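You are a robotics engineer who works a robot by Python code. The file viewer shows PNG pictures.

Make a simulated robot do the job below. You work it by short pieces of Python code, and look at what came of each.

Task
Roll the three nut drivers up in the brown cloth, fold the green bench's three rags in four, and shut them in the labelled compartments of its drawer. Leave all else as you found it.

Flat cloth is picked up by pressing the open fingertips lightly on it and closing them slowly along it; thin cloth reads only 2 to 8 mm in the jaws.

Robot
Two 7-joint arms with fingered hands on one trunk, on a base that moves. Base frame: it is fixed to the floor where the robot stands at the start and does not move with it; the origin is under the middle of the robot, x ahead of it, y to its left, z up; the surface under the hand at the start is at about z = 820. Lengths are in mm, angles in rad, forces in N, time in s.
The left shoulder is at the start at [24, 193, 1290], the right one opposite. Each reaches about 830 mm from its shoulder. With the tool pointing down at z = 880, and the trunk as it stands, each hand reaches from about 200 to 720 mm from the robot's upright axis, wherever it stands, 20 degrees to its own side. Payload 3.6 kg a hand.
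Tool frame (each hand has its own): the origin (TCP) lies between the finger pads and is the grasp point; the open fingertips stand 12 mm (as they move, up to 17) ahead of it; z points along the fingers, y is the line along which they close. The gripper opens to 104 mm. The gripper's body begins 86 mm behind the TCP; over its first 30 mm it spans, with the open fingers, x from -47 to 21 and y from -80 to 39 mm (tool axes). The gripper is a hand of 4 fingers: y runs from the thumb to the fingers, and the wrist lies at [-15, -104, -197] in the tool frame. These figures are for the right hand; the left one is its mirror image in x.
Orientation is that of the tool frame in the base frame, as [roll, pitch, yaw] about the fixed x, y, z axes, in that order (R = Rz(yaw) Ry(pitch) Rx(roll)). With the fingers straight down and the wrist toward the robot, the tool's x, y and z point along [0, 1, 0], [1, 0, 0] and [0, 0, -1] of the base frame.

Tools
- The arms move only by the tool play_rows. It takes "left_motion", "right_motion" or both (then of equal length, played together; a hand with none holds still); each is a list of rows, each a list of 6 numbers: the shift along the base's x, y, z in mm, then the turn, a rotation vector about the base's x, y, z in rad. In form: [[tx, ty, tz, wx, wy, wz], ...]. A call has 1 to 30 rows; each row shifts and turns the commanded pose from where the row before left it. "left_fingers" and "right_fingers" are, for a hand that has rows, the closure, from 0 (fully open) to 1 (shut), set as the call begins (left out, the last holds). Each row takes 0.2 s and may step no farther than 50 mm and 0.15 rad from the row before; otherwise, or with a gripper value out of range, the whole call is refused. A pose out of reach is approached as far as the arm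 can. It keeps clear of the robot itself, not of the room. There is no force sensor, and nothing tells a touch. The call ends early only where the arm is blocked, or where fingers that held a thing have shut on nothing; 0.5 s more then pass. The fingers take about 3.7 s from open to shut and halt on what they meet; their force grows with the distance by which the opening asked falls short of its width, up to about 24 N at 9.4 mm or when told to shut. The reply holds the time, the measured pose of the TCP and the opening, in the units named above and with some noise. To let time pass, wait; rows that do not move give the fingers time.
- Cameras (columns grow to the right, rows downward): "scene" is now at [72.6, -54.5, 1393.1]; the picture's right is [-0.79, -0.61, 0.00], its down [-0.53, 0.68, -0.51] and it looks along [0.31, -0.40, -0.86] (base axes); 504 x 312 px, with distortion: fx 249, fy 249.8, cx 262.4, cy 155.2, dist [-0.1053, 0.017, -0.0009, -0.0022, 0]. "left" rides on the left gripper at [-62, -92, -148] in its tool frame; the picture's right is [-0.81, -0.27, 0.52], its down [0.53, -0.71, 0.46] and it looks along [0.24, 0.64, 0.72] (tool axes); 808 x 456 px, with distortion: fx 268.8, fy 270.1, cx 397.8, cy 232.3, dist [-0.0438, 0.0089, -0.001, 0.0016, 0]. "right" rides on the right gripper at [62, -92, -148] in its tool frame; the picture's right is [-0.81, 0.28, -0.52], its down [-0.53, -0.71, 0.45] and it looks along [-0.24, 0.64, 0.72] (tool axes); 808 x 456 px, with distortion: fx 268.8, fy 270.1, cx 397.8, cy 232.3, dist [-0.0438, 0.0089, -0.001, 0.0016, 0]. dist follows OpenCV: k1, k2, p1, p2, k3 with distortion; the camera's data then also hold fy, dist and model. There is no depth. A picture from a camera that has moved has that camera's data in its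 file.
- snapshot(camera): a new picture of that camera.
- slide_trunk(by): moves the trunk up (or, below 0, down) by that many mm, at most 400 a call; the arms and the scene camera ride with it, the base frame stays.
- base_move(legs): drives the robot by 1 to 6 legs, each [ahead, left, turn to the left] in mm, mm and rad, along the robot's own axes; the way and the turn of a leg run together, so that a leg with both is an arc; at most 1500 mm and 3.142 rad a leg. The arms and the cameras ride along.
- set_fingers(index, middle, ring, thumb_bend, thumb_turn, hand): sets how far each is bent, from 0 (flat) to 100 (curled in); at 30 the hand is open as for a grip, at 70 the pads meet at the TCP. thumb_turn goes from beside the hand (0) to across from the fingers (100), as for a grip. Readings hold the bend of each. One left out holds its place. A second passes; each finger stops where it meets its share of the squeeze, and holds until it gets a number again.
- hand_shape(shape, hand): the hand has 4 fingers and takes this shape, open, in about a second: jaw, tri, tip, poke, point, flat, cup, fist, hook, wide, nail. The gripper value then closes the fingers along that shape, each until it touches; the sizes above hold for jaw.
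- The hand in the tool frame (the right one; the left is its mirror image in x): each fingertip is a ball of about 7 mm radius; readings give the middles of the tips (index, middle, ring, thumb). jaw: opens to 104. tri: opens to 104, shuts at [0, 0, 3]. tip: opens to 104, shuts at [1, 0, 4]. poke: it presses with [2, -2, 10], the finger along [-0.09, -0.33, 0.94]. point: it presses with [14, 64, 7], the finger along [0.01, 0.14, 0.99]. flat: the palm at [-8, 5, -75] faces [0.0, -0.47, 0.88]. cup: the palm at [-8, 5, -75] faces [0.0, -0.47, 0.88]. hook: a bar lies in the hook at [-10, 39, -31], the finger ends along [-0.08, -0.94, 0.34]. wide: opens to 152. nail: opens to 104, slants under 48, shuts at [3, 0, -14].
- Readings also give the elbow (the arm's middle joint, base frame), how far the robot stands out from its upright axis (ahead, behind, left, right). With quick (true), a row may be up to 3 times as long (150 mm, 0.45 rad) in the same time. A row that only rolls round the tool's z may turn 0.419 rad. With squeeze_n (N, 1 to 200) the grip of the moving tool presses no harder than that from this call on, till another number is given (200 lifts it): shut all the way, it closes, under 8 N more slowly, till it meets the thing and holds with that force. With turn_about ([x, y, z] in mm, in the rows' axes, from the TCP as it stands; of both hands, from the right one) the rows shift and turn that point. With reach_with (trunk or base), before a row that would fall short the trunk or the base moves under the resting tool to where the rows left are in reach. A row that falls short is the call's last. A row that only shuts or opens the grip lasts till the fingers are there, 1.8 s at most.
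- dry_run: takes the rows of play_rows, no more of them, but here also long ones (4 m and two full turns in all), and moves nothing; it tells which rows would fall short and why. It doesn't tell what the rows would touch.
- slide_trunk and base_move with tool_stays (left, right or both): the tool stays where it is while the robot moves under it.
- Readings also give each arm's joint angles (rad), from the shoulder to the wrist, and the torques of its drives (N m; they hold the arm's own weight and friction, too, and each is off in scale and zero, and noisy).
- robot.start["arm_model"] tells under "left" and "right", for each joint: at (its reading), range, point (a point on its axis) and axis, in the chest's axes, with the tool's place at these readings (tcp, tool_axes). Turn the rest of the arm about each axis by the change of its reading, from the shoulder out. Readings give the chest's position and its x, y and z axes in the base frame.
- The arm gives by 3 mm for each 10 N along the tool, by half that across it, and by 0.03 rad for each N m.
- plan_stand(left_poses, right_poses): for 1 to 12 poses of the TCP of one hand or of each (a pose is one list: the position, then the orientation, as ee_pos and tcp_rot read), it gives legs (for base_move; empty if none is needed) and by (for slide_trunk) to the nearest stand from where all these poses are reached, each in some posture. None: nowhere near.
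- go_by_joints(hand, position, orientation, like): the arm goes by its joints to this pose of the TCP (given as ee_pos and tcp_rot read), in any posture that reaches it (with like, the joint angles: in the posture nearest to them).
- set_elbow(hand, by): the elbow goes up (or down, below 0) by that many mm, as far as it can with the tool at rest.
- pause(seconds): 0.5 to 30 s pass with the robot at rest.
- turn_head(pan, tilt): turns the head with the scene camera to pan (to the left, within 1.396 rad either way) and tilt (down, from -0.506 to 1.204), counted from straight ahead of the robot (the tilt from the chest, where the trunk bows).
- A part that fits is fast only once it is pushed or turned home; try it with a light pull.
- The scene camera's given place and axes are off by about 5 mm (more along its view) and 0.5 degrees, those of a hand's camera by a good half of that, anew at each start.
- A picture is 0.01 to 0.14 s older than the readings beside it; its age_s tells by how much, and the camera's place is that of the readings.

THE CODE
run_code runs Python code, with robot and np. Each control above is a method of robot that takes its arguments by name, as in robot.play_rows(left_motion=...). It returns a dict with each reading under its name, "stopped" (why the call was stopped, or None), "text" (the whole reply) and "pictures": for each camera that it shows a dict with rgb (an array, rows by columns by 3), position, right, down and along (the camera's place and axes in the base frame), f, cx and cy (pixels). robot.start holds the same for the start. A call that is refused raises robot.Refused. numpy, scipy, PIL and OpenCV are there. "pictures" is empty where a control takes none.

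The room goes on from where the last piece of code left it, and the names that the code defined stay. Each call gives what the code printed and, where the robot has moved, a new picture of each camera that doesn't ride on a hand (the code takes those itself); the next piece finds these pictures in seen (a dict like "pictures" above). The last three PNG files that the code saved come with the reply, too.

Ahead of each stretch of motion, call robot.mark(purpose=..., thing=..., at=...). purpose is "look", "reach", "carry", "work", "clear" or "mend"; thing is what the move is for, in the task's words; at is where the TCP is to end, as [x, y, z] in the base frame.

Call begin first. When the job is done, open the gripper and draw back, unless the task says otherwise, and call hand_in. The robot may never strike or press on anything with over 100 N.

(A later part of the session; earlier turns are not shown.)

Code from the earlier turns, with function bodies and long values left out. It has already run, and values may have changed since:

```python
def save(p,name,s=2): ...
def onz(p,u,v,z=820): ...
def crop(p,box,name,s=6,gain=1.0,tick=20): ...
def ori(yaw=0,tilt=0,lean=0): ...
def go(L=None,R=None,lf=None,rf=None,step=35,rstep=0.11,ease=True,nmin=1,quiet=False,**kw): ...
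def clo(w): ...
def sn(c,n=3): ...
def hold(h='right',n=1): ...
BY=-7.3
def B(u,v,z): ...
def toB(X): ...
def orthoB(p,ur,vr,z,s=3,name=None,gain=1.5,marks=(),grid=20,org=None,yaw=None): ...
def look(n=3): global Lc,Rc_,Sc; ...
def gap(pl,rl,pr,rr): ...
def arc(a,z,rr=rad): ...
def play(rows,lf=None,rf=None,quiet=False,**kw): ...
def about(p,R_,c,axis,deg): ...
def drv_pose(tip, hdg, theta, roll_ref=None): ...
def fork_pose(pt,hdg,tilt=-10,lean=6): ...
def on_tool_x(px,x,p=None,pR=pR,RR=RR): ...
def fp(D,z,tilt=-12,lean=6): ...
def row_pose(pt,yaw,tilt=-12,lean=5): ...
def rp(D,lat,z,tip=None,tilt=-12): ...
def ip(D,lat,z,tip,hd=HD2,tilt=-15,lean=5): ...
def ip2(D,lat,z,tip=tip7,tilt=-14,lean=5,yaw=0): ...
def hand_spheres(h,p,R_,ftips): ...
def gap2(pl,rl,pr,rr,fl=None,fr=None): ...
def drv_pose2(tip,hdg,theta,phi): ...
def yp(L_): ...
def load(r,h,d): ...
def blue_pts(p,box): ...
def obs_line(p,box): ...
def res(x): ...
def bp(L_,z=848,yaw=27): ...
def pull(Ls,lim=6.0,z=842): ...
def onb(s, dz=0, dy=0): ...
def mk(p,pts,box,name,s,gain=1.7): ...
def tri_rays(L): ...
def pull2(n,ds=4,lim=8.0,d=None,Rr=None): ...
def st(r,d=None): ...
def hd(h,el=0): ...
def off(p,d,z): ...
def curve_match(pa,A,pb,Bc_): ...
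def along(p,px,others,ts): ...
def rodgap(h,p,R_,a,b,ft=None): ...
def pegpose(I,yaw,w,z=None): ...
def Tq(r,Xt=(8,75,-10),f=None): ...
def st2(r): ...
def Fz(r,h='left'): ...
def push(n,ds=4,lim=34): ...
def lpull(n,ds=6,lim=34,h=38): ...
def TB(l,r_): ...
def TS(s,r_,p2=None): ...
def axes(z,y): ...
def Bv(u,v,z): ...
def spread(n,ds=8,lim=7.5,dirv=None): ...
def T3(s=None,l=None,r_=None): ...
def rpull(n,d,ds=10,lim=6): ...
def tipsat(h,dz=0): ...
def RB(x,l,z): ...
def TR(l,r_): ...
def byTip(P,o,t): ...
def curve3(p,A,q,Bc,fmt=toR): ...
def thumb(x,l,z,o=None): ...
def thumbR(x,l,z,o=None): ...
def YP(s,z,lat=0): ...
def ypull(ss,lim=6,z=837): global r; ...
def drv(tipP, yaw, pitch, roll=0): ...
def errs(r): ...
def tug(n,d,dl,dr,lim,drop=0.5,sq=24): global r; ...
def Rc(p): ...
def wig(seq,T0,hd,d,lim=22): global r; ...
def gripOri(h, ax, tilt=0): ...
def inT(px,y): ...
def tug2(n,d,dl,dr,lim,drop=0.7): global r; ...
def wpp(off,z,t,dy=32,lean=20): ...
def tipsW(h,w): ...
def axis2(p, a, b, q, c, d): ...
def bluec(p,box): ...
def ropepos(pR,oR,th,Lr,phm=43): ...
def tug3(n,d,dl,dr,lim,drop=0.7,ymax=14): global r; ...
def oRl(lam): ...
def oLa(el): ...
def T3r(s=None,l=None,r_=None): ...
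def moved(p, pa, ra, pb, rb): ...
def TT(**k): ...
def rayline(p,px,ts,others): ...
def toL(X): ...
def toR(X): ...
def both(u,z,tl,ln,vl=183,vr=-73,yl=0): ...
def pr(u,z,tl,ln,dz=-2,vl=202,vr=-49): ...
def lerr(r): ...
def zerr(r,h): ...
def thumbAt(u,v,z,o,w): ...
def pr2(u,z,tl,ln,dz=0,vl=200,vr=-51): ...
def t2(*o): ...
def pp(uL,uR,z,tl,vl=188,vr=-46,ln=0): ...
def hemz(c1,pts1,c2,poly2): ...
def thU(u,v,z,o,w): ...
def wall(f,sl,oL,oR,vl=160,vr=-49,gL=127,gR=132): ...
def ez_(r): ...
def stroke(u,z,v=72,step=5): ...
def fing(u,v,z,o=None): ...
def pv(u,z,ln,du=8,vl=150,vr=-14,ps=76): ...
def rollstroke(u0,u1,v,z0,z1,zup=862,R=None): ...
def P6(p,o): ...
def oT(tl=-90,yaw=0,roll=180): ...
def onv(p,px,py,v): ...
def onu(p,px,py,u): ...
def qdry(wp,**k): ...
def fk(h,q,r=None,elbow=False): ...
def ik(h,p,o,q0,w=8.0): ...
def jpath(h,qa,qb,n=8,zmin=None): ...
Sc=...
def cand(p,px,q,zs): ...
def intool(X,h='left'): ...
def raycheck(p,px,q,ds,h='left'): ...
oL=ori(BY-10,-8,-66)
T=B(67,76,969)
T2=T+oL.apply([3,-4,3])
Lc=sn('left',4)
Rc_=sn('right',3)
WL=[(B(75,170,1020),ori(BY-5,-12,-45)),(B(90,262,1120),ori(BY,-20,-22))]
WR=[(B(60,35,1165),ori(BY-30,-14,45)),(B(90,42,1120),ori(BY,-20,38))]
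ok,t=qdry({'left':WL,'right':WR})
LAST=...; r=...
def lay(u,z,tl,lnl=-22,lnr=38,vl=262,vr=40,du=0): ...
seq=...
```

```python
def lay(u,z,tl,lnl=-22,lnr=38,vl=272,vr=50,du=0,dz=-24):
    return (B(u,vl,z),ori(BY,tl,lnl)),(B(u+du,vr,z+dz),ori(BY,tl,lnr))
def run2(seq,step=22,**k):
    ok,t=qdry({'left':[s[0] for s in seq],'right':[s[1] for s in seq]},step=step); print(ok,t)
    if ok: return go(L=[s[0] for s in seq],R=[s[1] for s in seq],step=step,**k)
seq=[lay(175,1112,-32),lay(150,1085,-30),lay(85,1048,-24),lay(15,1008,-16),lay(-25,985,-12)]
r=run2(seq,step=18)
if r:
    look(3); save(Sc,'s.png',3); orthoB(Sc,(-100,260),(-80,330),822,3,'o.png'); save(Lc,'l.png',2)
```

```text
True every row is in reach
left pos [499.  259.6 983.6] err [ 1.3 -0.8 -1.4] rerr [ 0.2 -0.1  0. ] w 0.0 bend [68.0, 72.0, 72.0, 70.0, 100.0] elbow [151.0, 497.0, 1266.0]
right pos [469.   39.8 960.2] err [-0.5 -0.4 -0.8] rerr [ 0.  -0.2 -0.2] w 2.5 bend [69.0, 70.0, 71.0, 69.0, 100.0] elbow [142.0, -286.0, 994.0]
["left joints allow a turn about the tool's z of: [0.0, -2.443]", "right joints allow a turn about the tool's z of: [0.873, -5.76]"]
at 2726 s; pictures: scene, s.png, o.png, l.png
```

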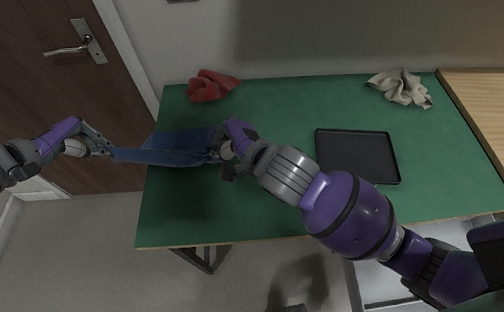

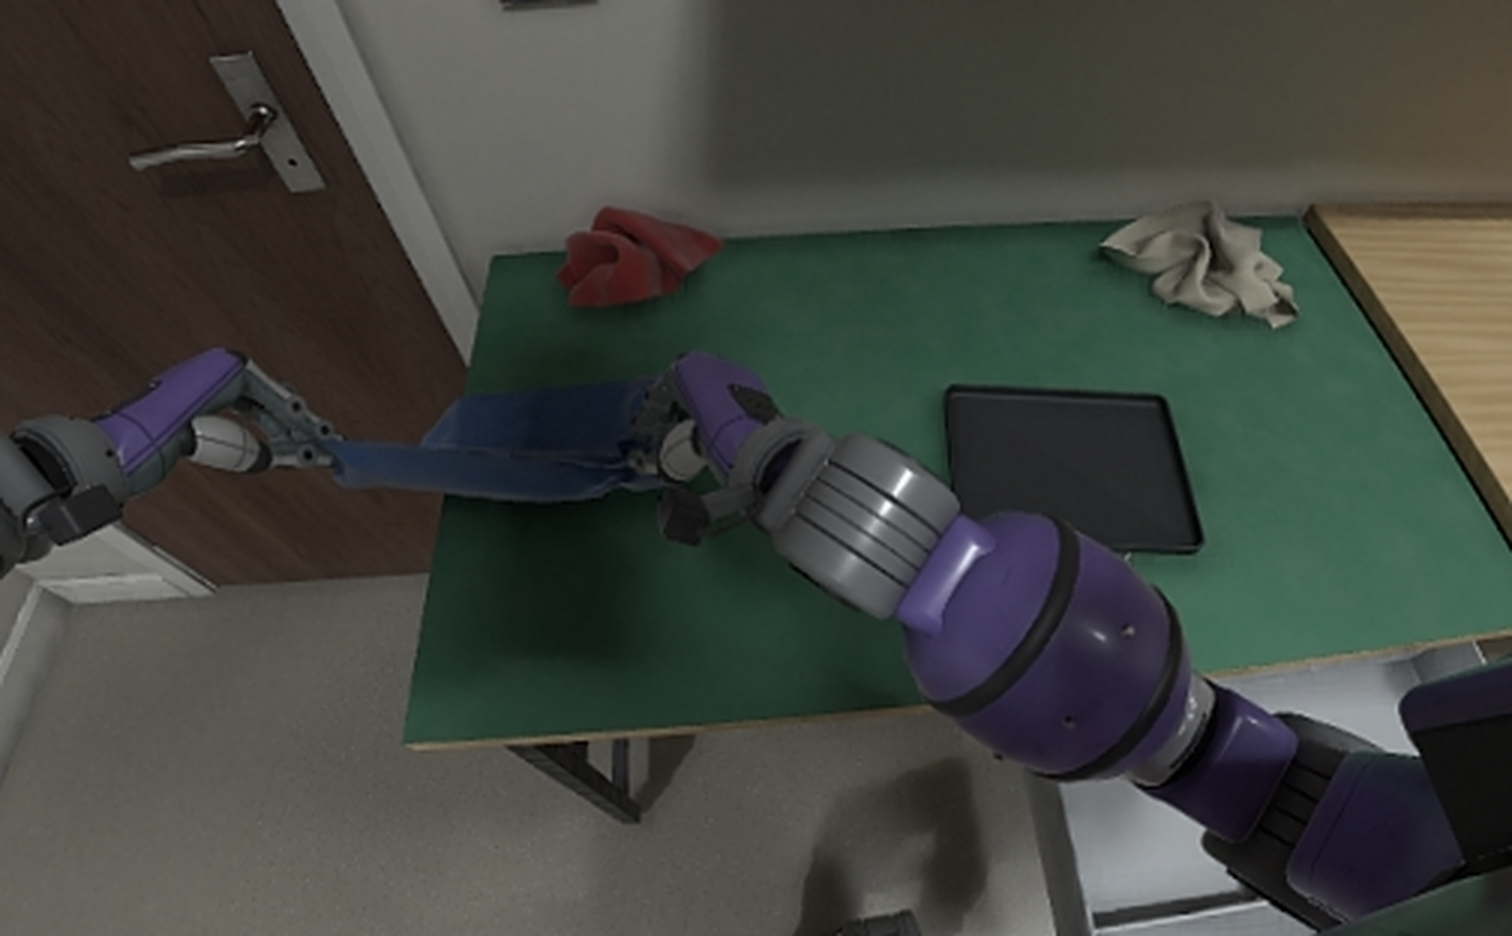

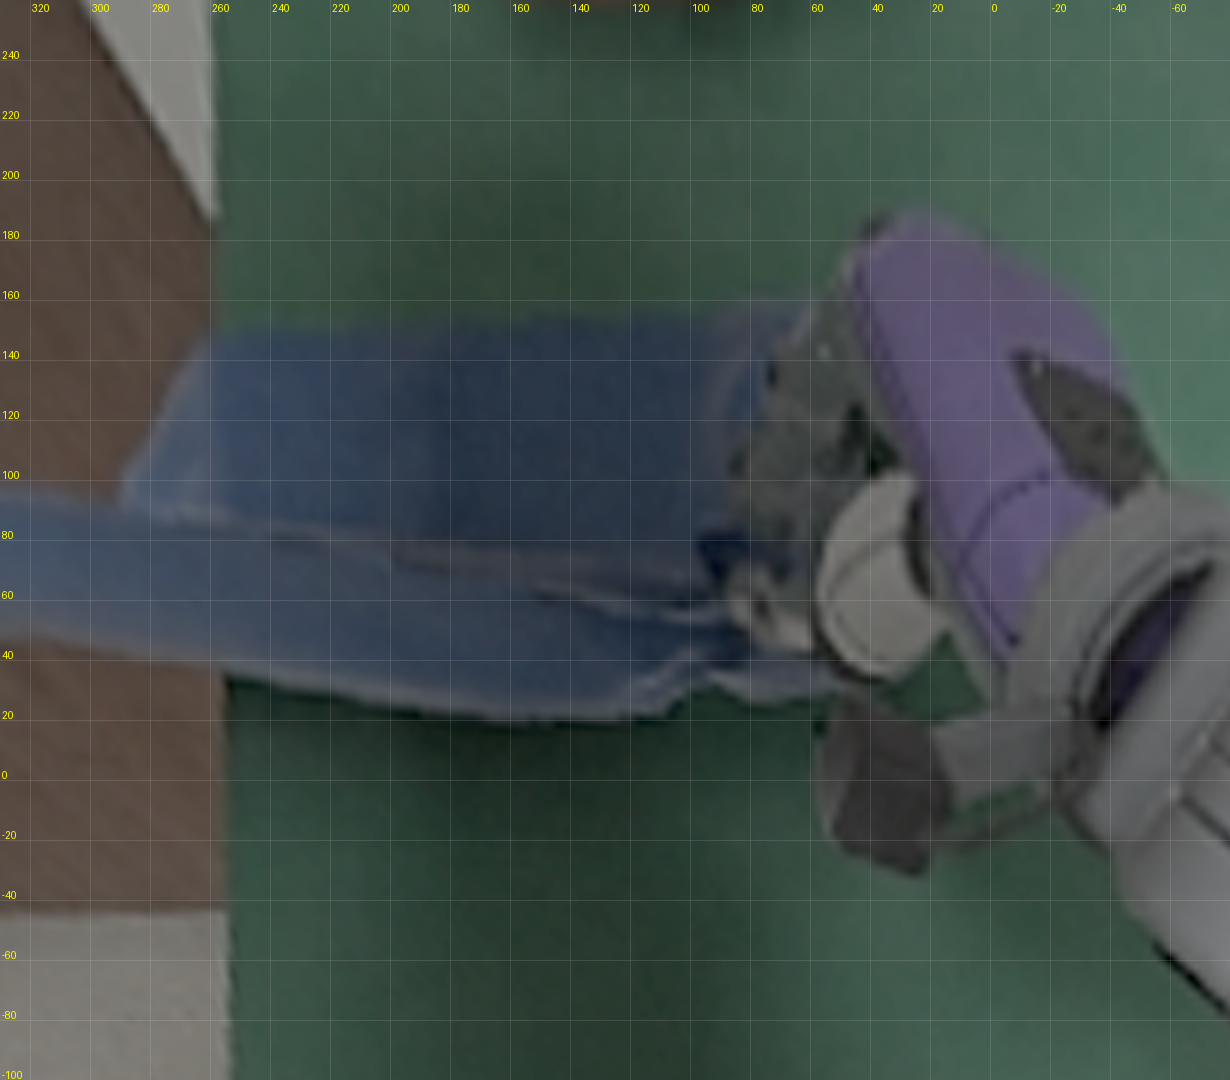

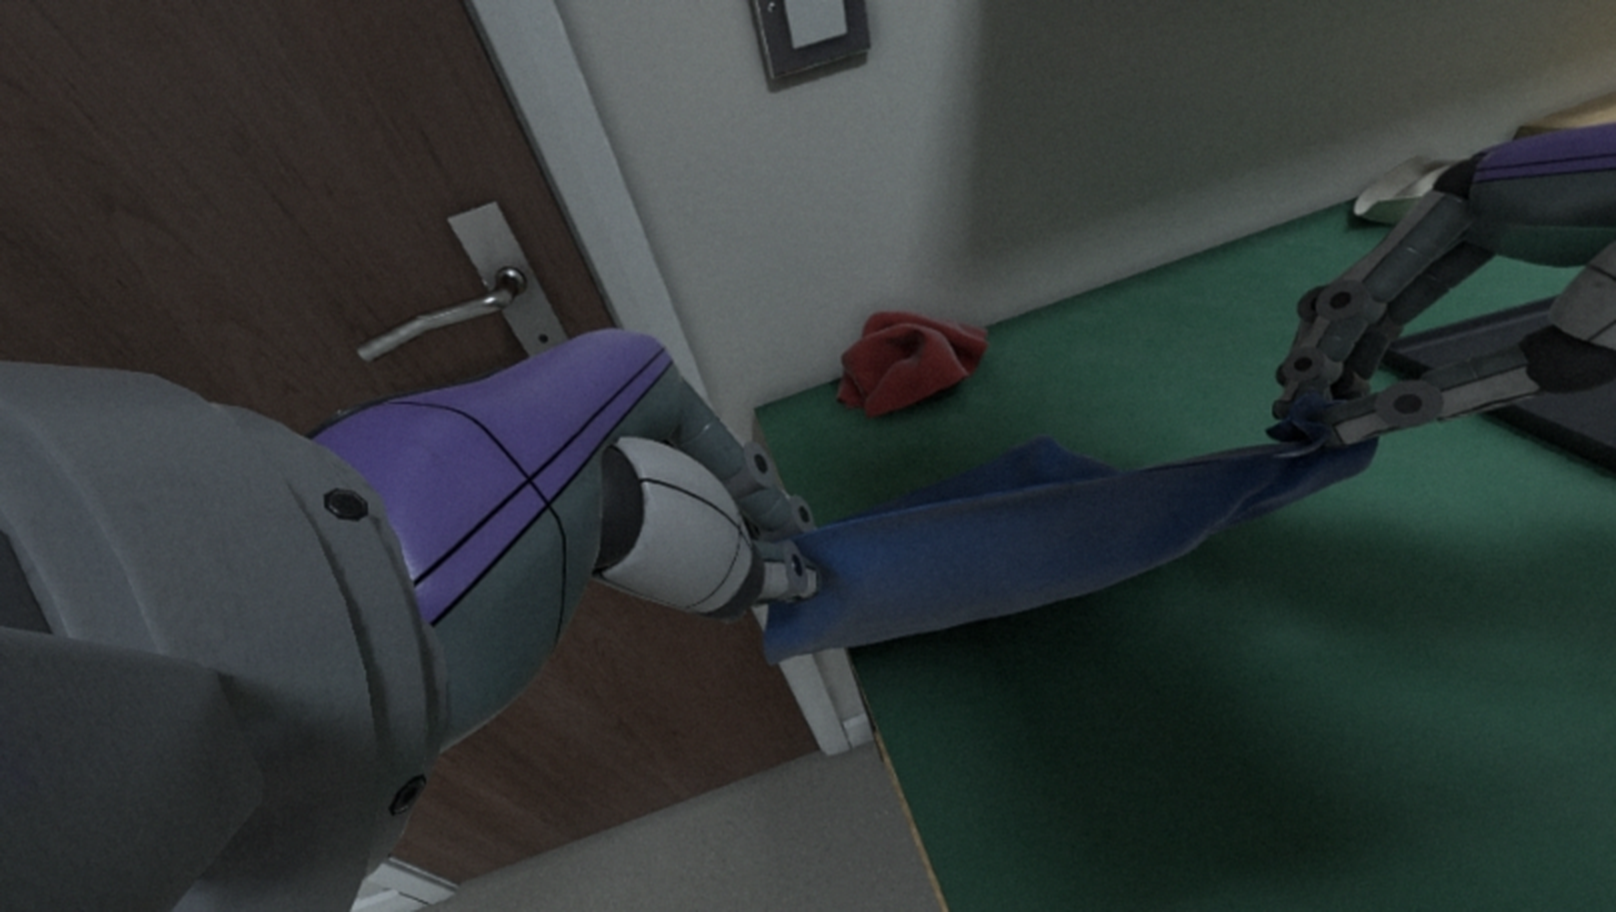

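```python
print(toB(onz(Lc,523,218.5,822)).round(),toB(onz(Lc,560,235,822)).round())
orthoB(Rc_,(-40,220),(-60,320),822,3,'o.png'); save(Rc_,'r.png',2)
```

```text
[160.  42. 822.] [101.  20. 822.]
at 2726 s; pictures: o.png, r.png
```

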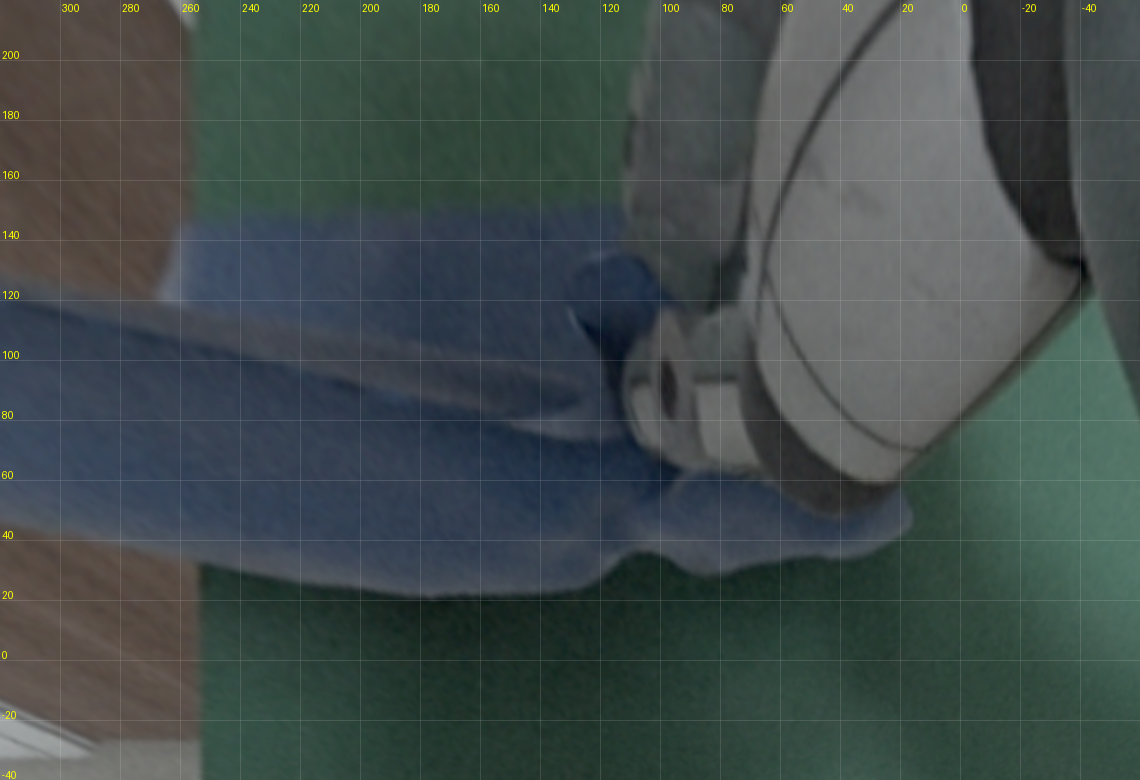

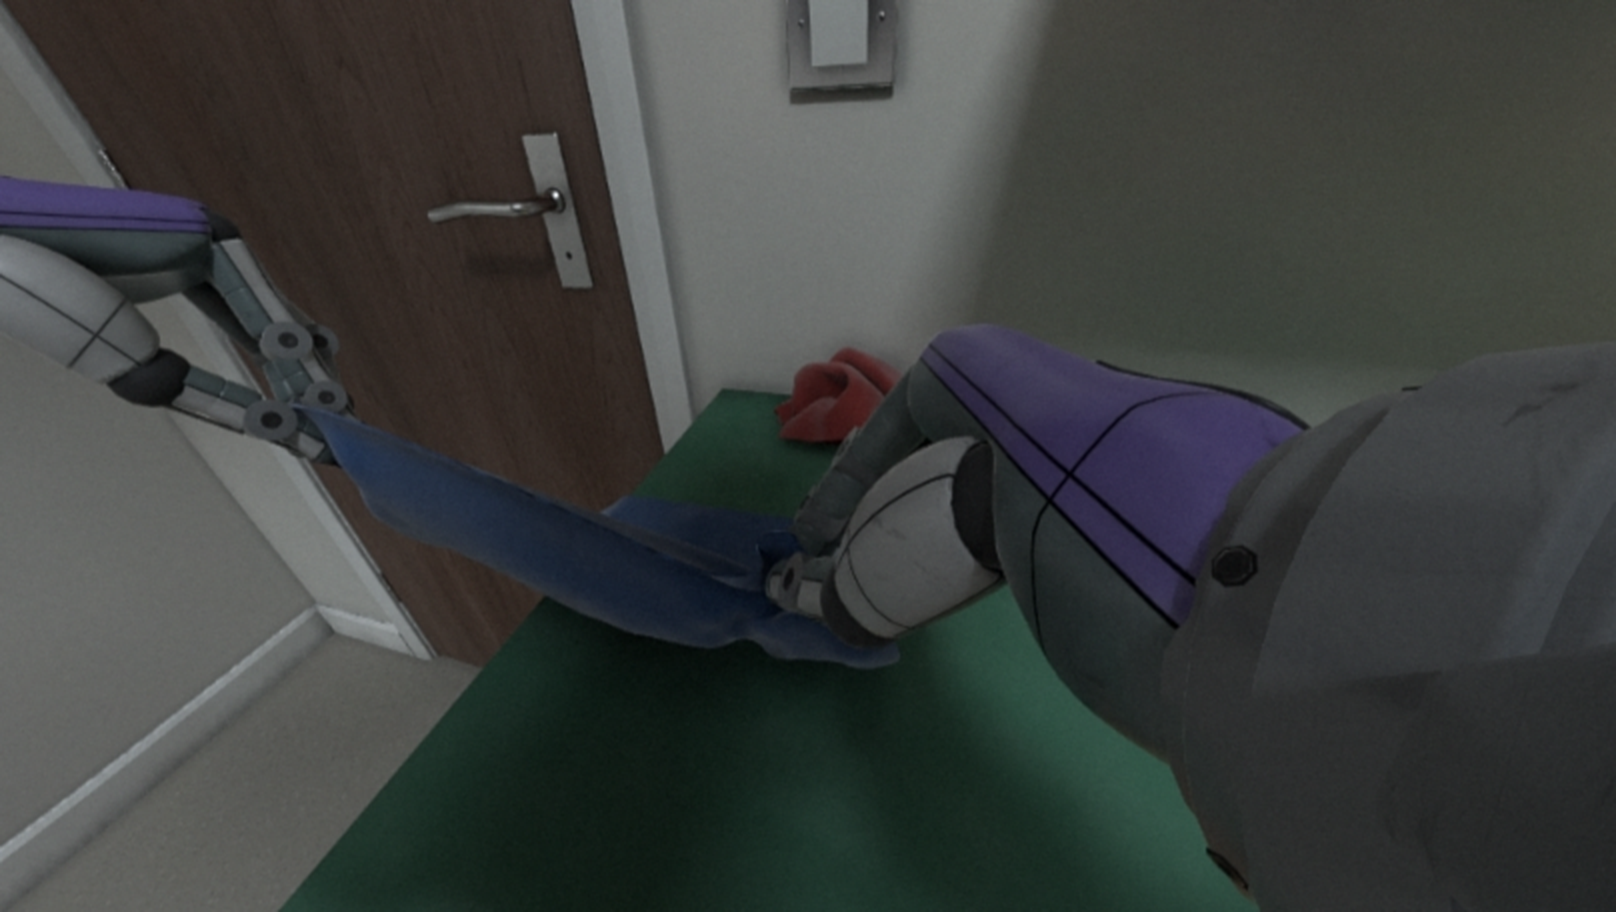

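```python
Lc=sn('left',8); Sc=sn('scene',8)
crop(Lc,(450,195,610,275),'l.png',9,2.6); crop(Sc,(170,110,250,175),'s.png',14,2.0)
```

```text
at 2726 s; pictures: l.png, s.png
```

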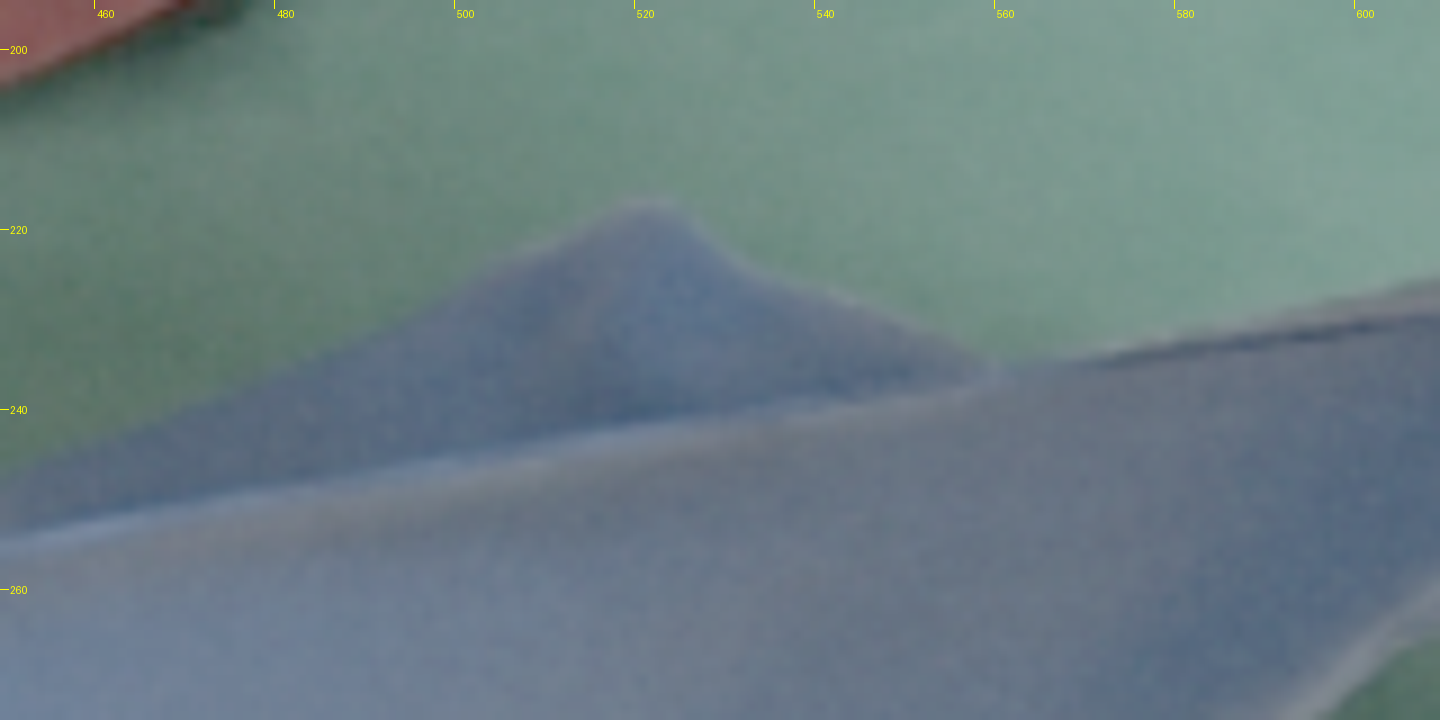

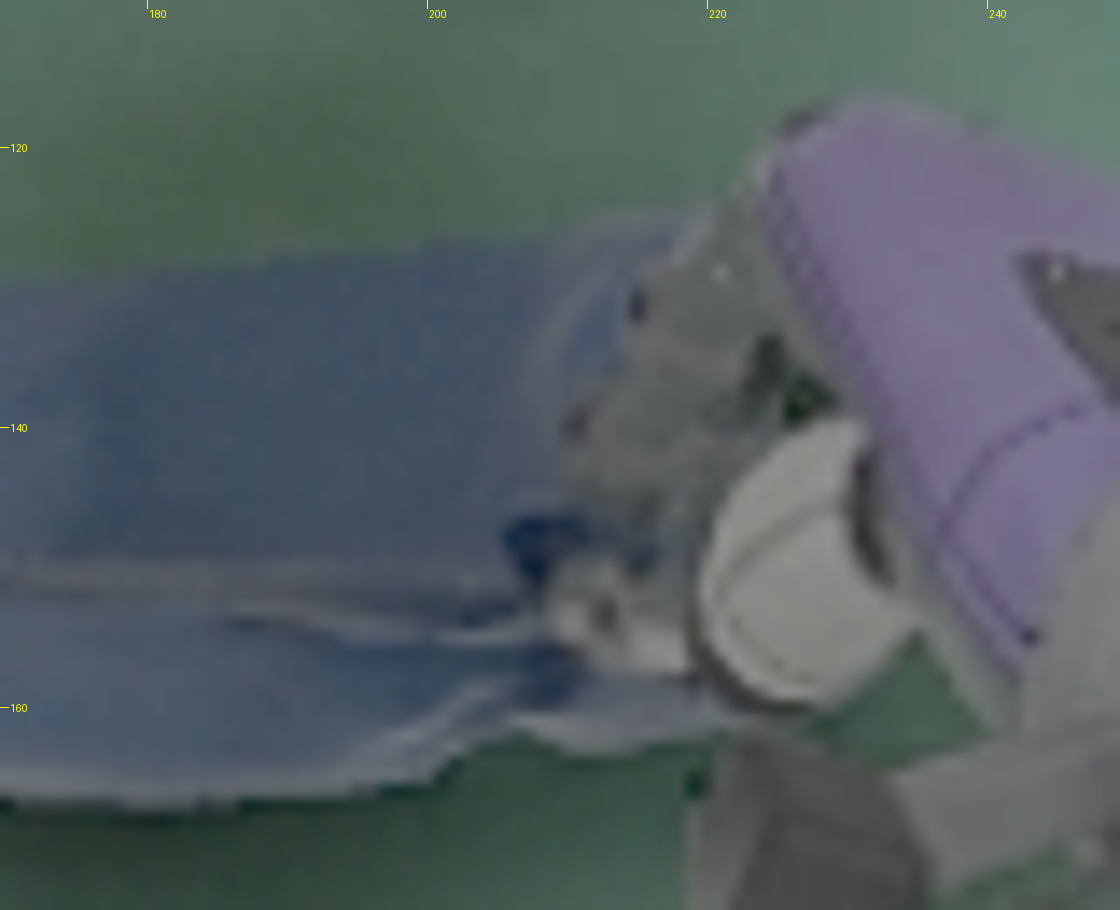

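```python
robot.mark(purpose='mend',thing='blue rag',at=B(-40,50,1095).tolist())
r=run2([lay(-20,1060,-18),lay(-40,1120,-25)],step=20)
if r:
    r=robot.pause(seconds=2.5); LAST=r
    look(3); save(Sc,'s.png',3); save(Lc,'l.png',2)
```

```text
True every row is in reach
left pos [ 483.8  262.1 1118.5] err [ 1.  -0.2 -1.5] rerr [-0.  -0.2  0.2] w 0.0 bend [69.0, 72.0, 72.0, 70.0, 100.0] elbow [75.0, 506.0, 1281.0]
right pos [ 453.9   41.6 1095.2] err [-0.7 -0.5 -0.8] rerr [ 0.2 -0.  -0. ] w 2.5 bend [69.0, 70.0, 71.0, 69.0, 100.0] elbow [180.0, -271.0, 1000.0]
["left joints allow a turn about the tool's z of: [0.0, -2.269]", "right joints allow a turn about the tool's z of: [0.873, -3.84]"]
at 2732 s; pictures: scene, s.png, l.png
```

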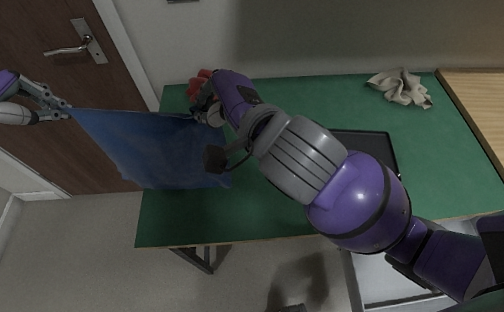

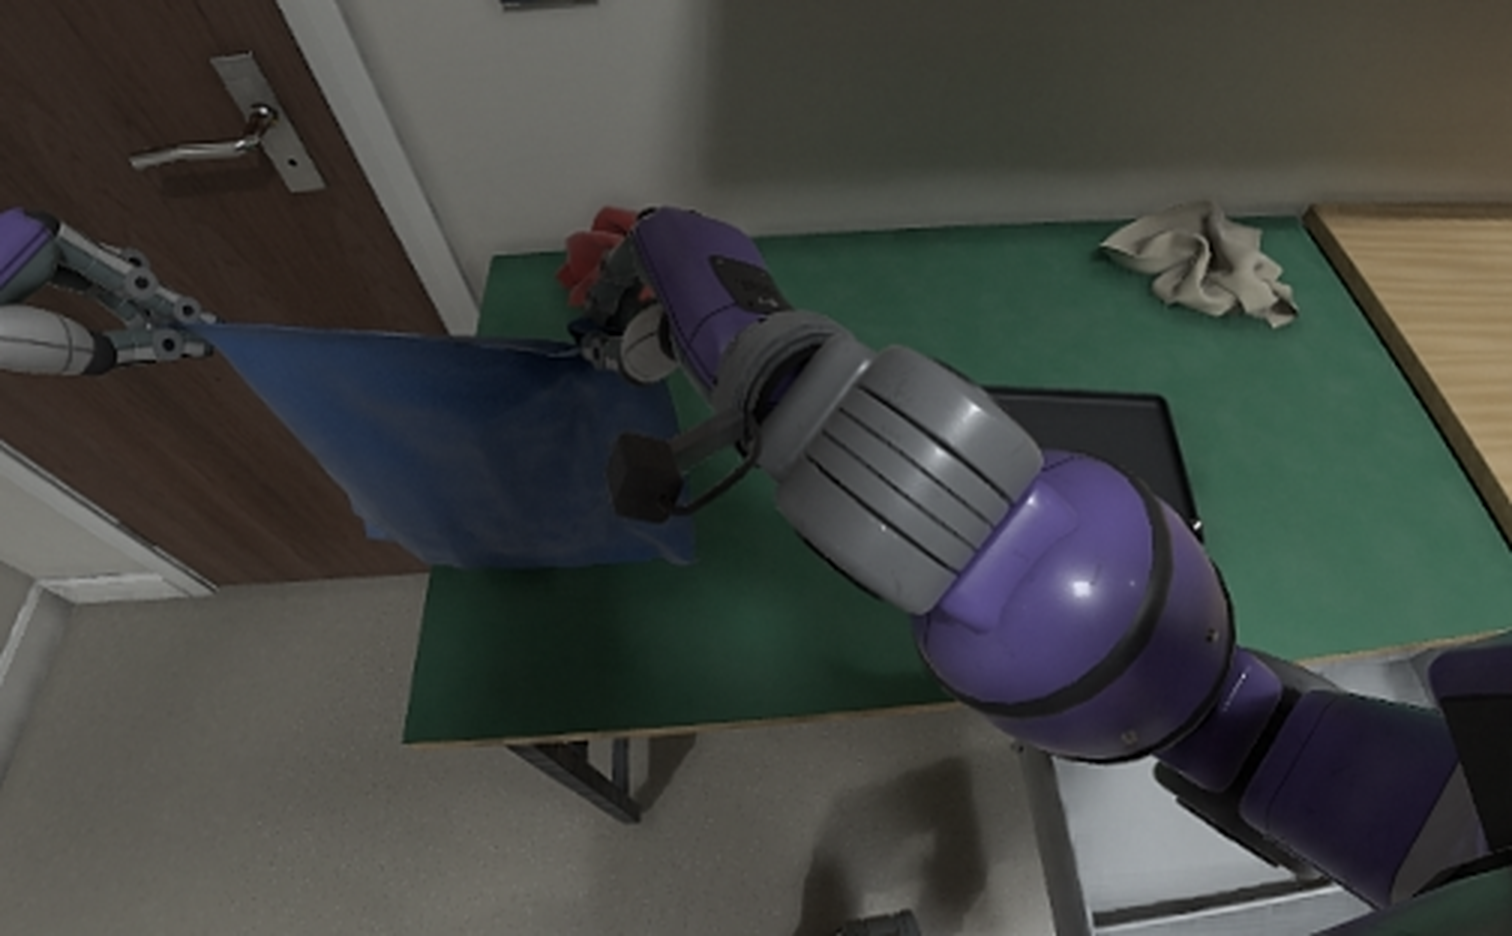

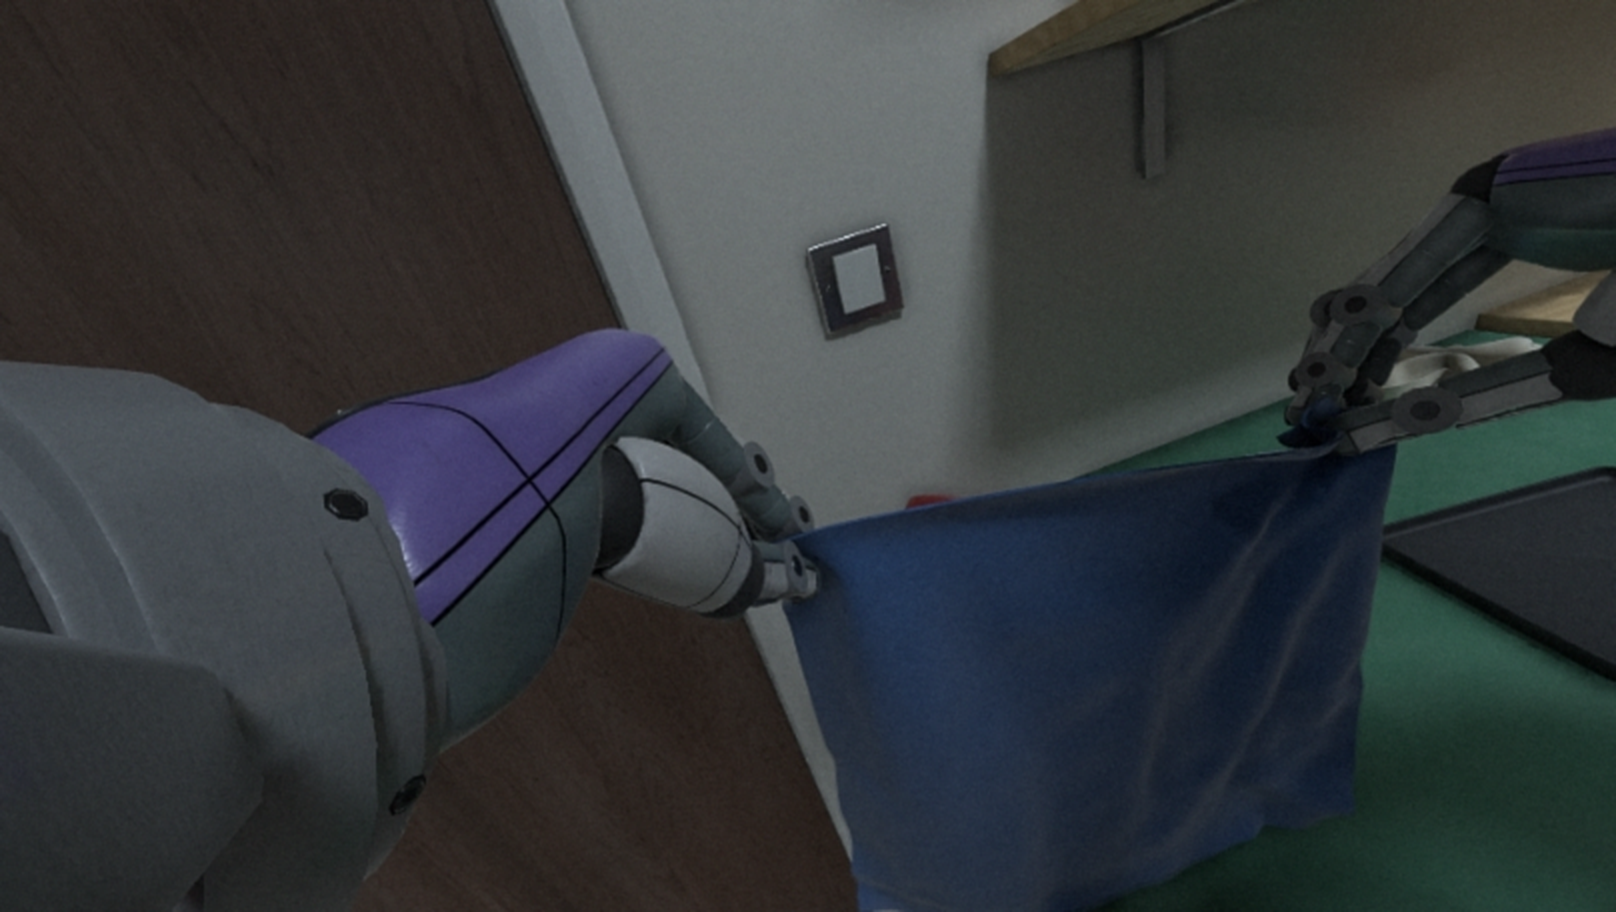

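```python
robot.mark(purpose='work',thing='blue rag',at=B(175,46,960).tolist())
k=dict(vl=268,vr=46)
r=run2([lay(-10,1096,-27,**k),lay(55,1066,-30,**k),lay(125,1022,-33,**k),lay(175,985,-35,**k)],step=18)
if r:
    look(3); save(Sc,'s.png',3); orthoB(Lc,(-80,200),(-60,330),822,3,'o.png'); orthoB(Rc_,(-80,200),(-60,330),822,3,'o2.png')
```

```text
True every row is in reach
left pos [696.5 230.3 983.3] err [ 1.  -0.7 -1.7] rerr [-0.2 -0.1 -0.1] w 0.0 bend [69.0, 72.0, 72.0, 70.0, 100.0] elbow [255.0, 416.0, 1153.0]
right pos [667.4  10.5 960.3] err [ 0.1 -0.3 -0.7] rerr [-0.1  0.   0.2] w 2.5 bend [68.0, 70.0, 71.0, 69.0, 100.0] elbow [236.0, -253.0, 1021.0]
["left joints allow a turn about the tool's z of: [1.047, -2.967]", "right joints allow a turn about the tool's z of: [1.396, -5.411]"]
at 2736 s; pictures: scene, s.png, o.png, o2.png
```

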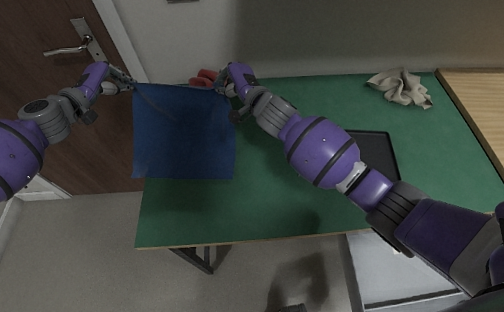

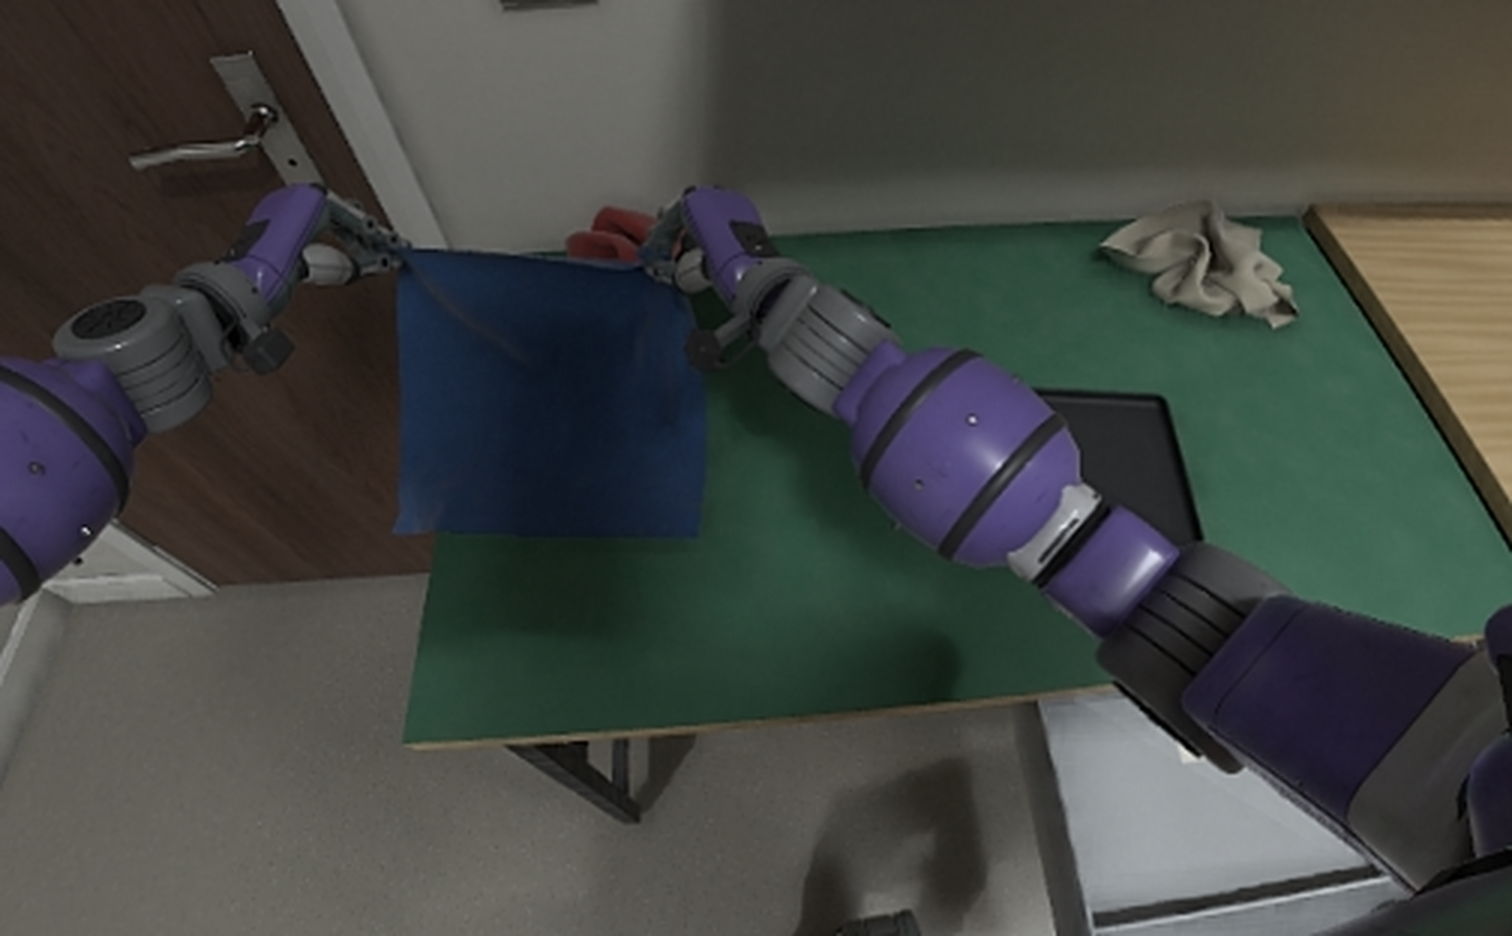

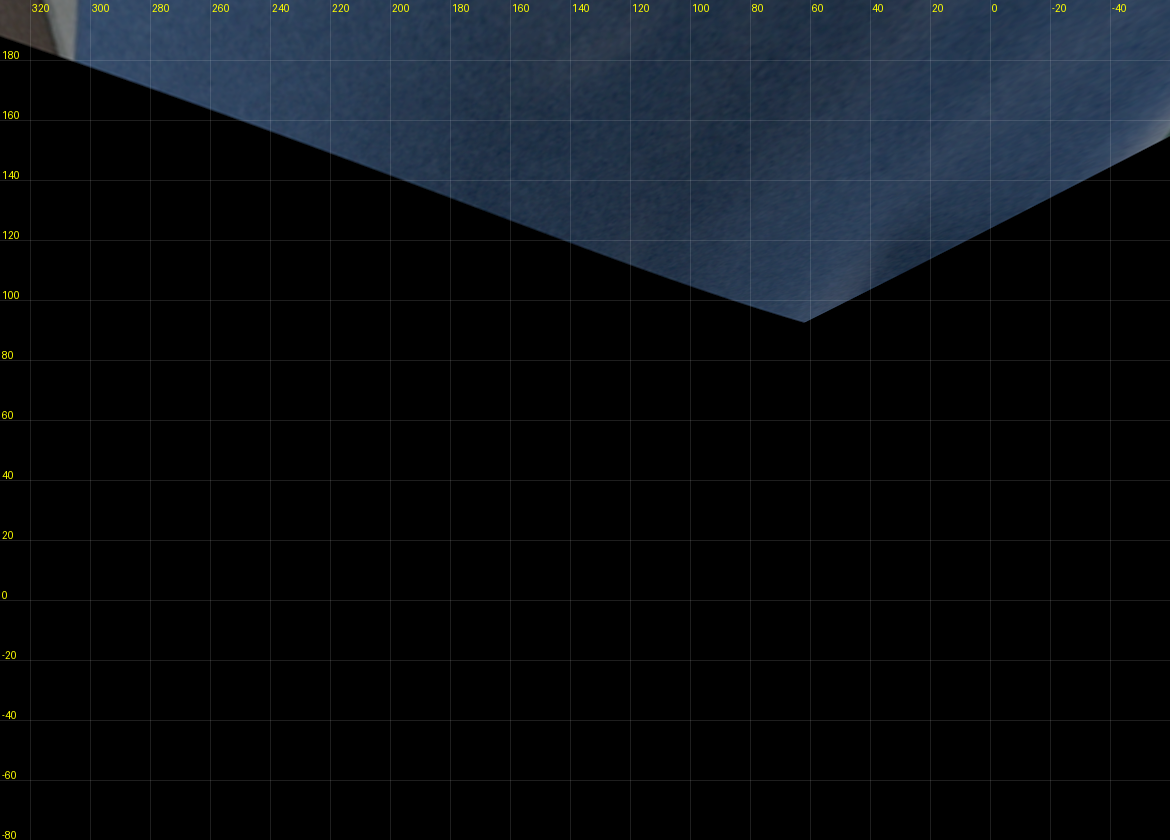

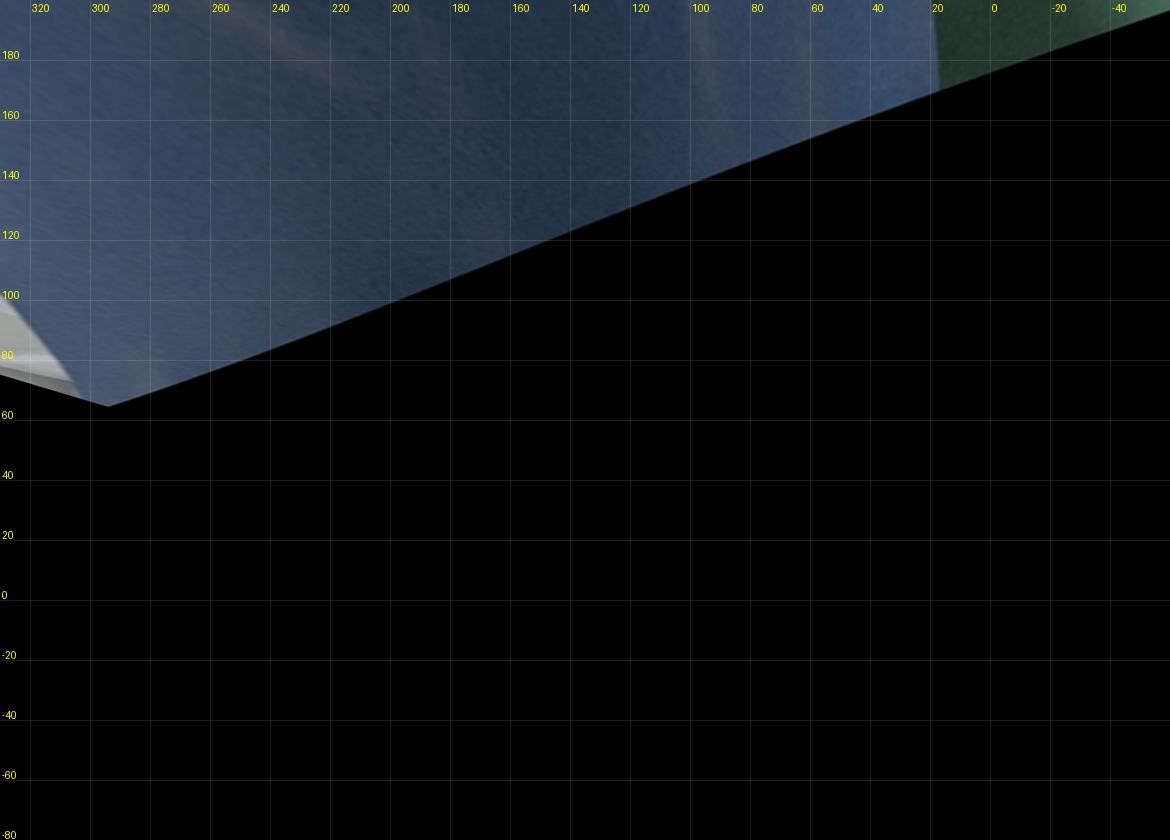

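```python
cl=toB(onz(Sc,131.7,177.7,820)); cr=toB(onz(Sc,232.7,179,822)); print(cl.round(),cr.round(),toB(onz(Sc,150,178,822)).round(),np.linalg.norm(cl-cr))
uL=toB(onz(Sc,150,178,822))[0]; uR=cr[0]
def pair(pl,pr,tl,lnl,lnr): return (B(*pl),ori(BY,tl,lnl)),(B(*pr),ori(BY,tl,lnr))
seq=[pair((165,270,962),(165,50,940),-35,-22,38),pair((110,272,925),(115,52,908),-33,-20,32),pair((50,274,885),(55,54,880),-30,-18,26),pair((uL+16,275,858),(uR+36,56,858),-28,-15,22)]
r=run2(seq,step=16)
if r:
    look(3); save(Sc,'s.png',3); save(Lc,'l.png',2); save(Rc_,'r.png',2)
```

```text
[ -3. 294. 820.] [-25.  21. 822.] [ -8. 241. 822.] 273.67238152996623
True every row is in reach
left pos [531.3 257.9 857. ] err [ 0.7 -1.3 -1. ] rerr [-0.2 -0.4 -0.2] w 0.0 bend [69.0, 72.0, 72.0, 70.0, 100.0] elbow [117.0, 439.0, 1098.0]
right pos [505.8  41.2 857.8] err [ 0.2 -0.4 -0.2] rerr [ 0.1 -0.3  0.1] w 2.5 bend [68.0, 70.0, 71.0, 69.0, 100.0] elbow [102.9, -216.0, 976.0]
["left joints allow a turn about the tool's z of: [4.887, -3.316]", "right joints allow a turn about the tool's z of: [0.175, -5.76]"]
at 2740 s; pictures: scene, s.png, l.png, r.png
```

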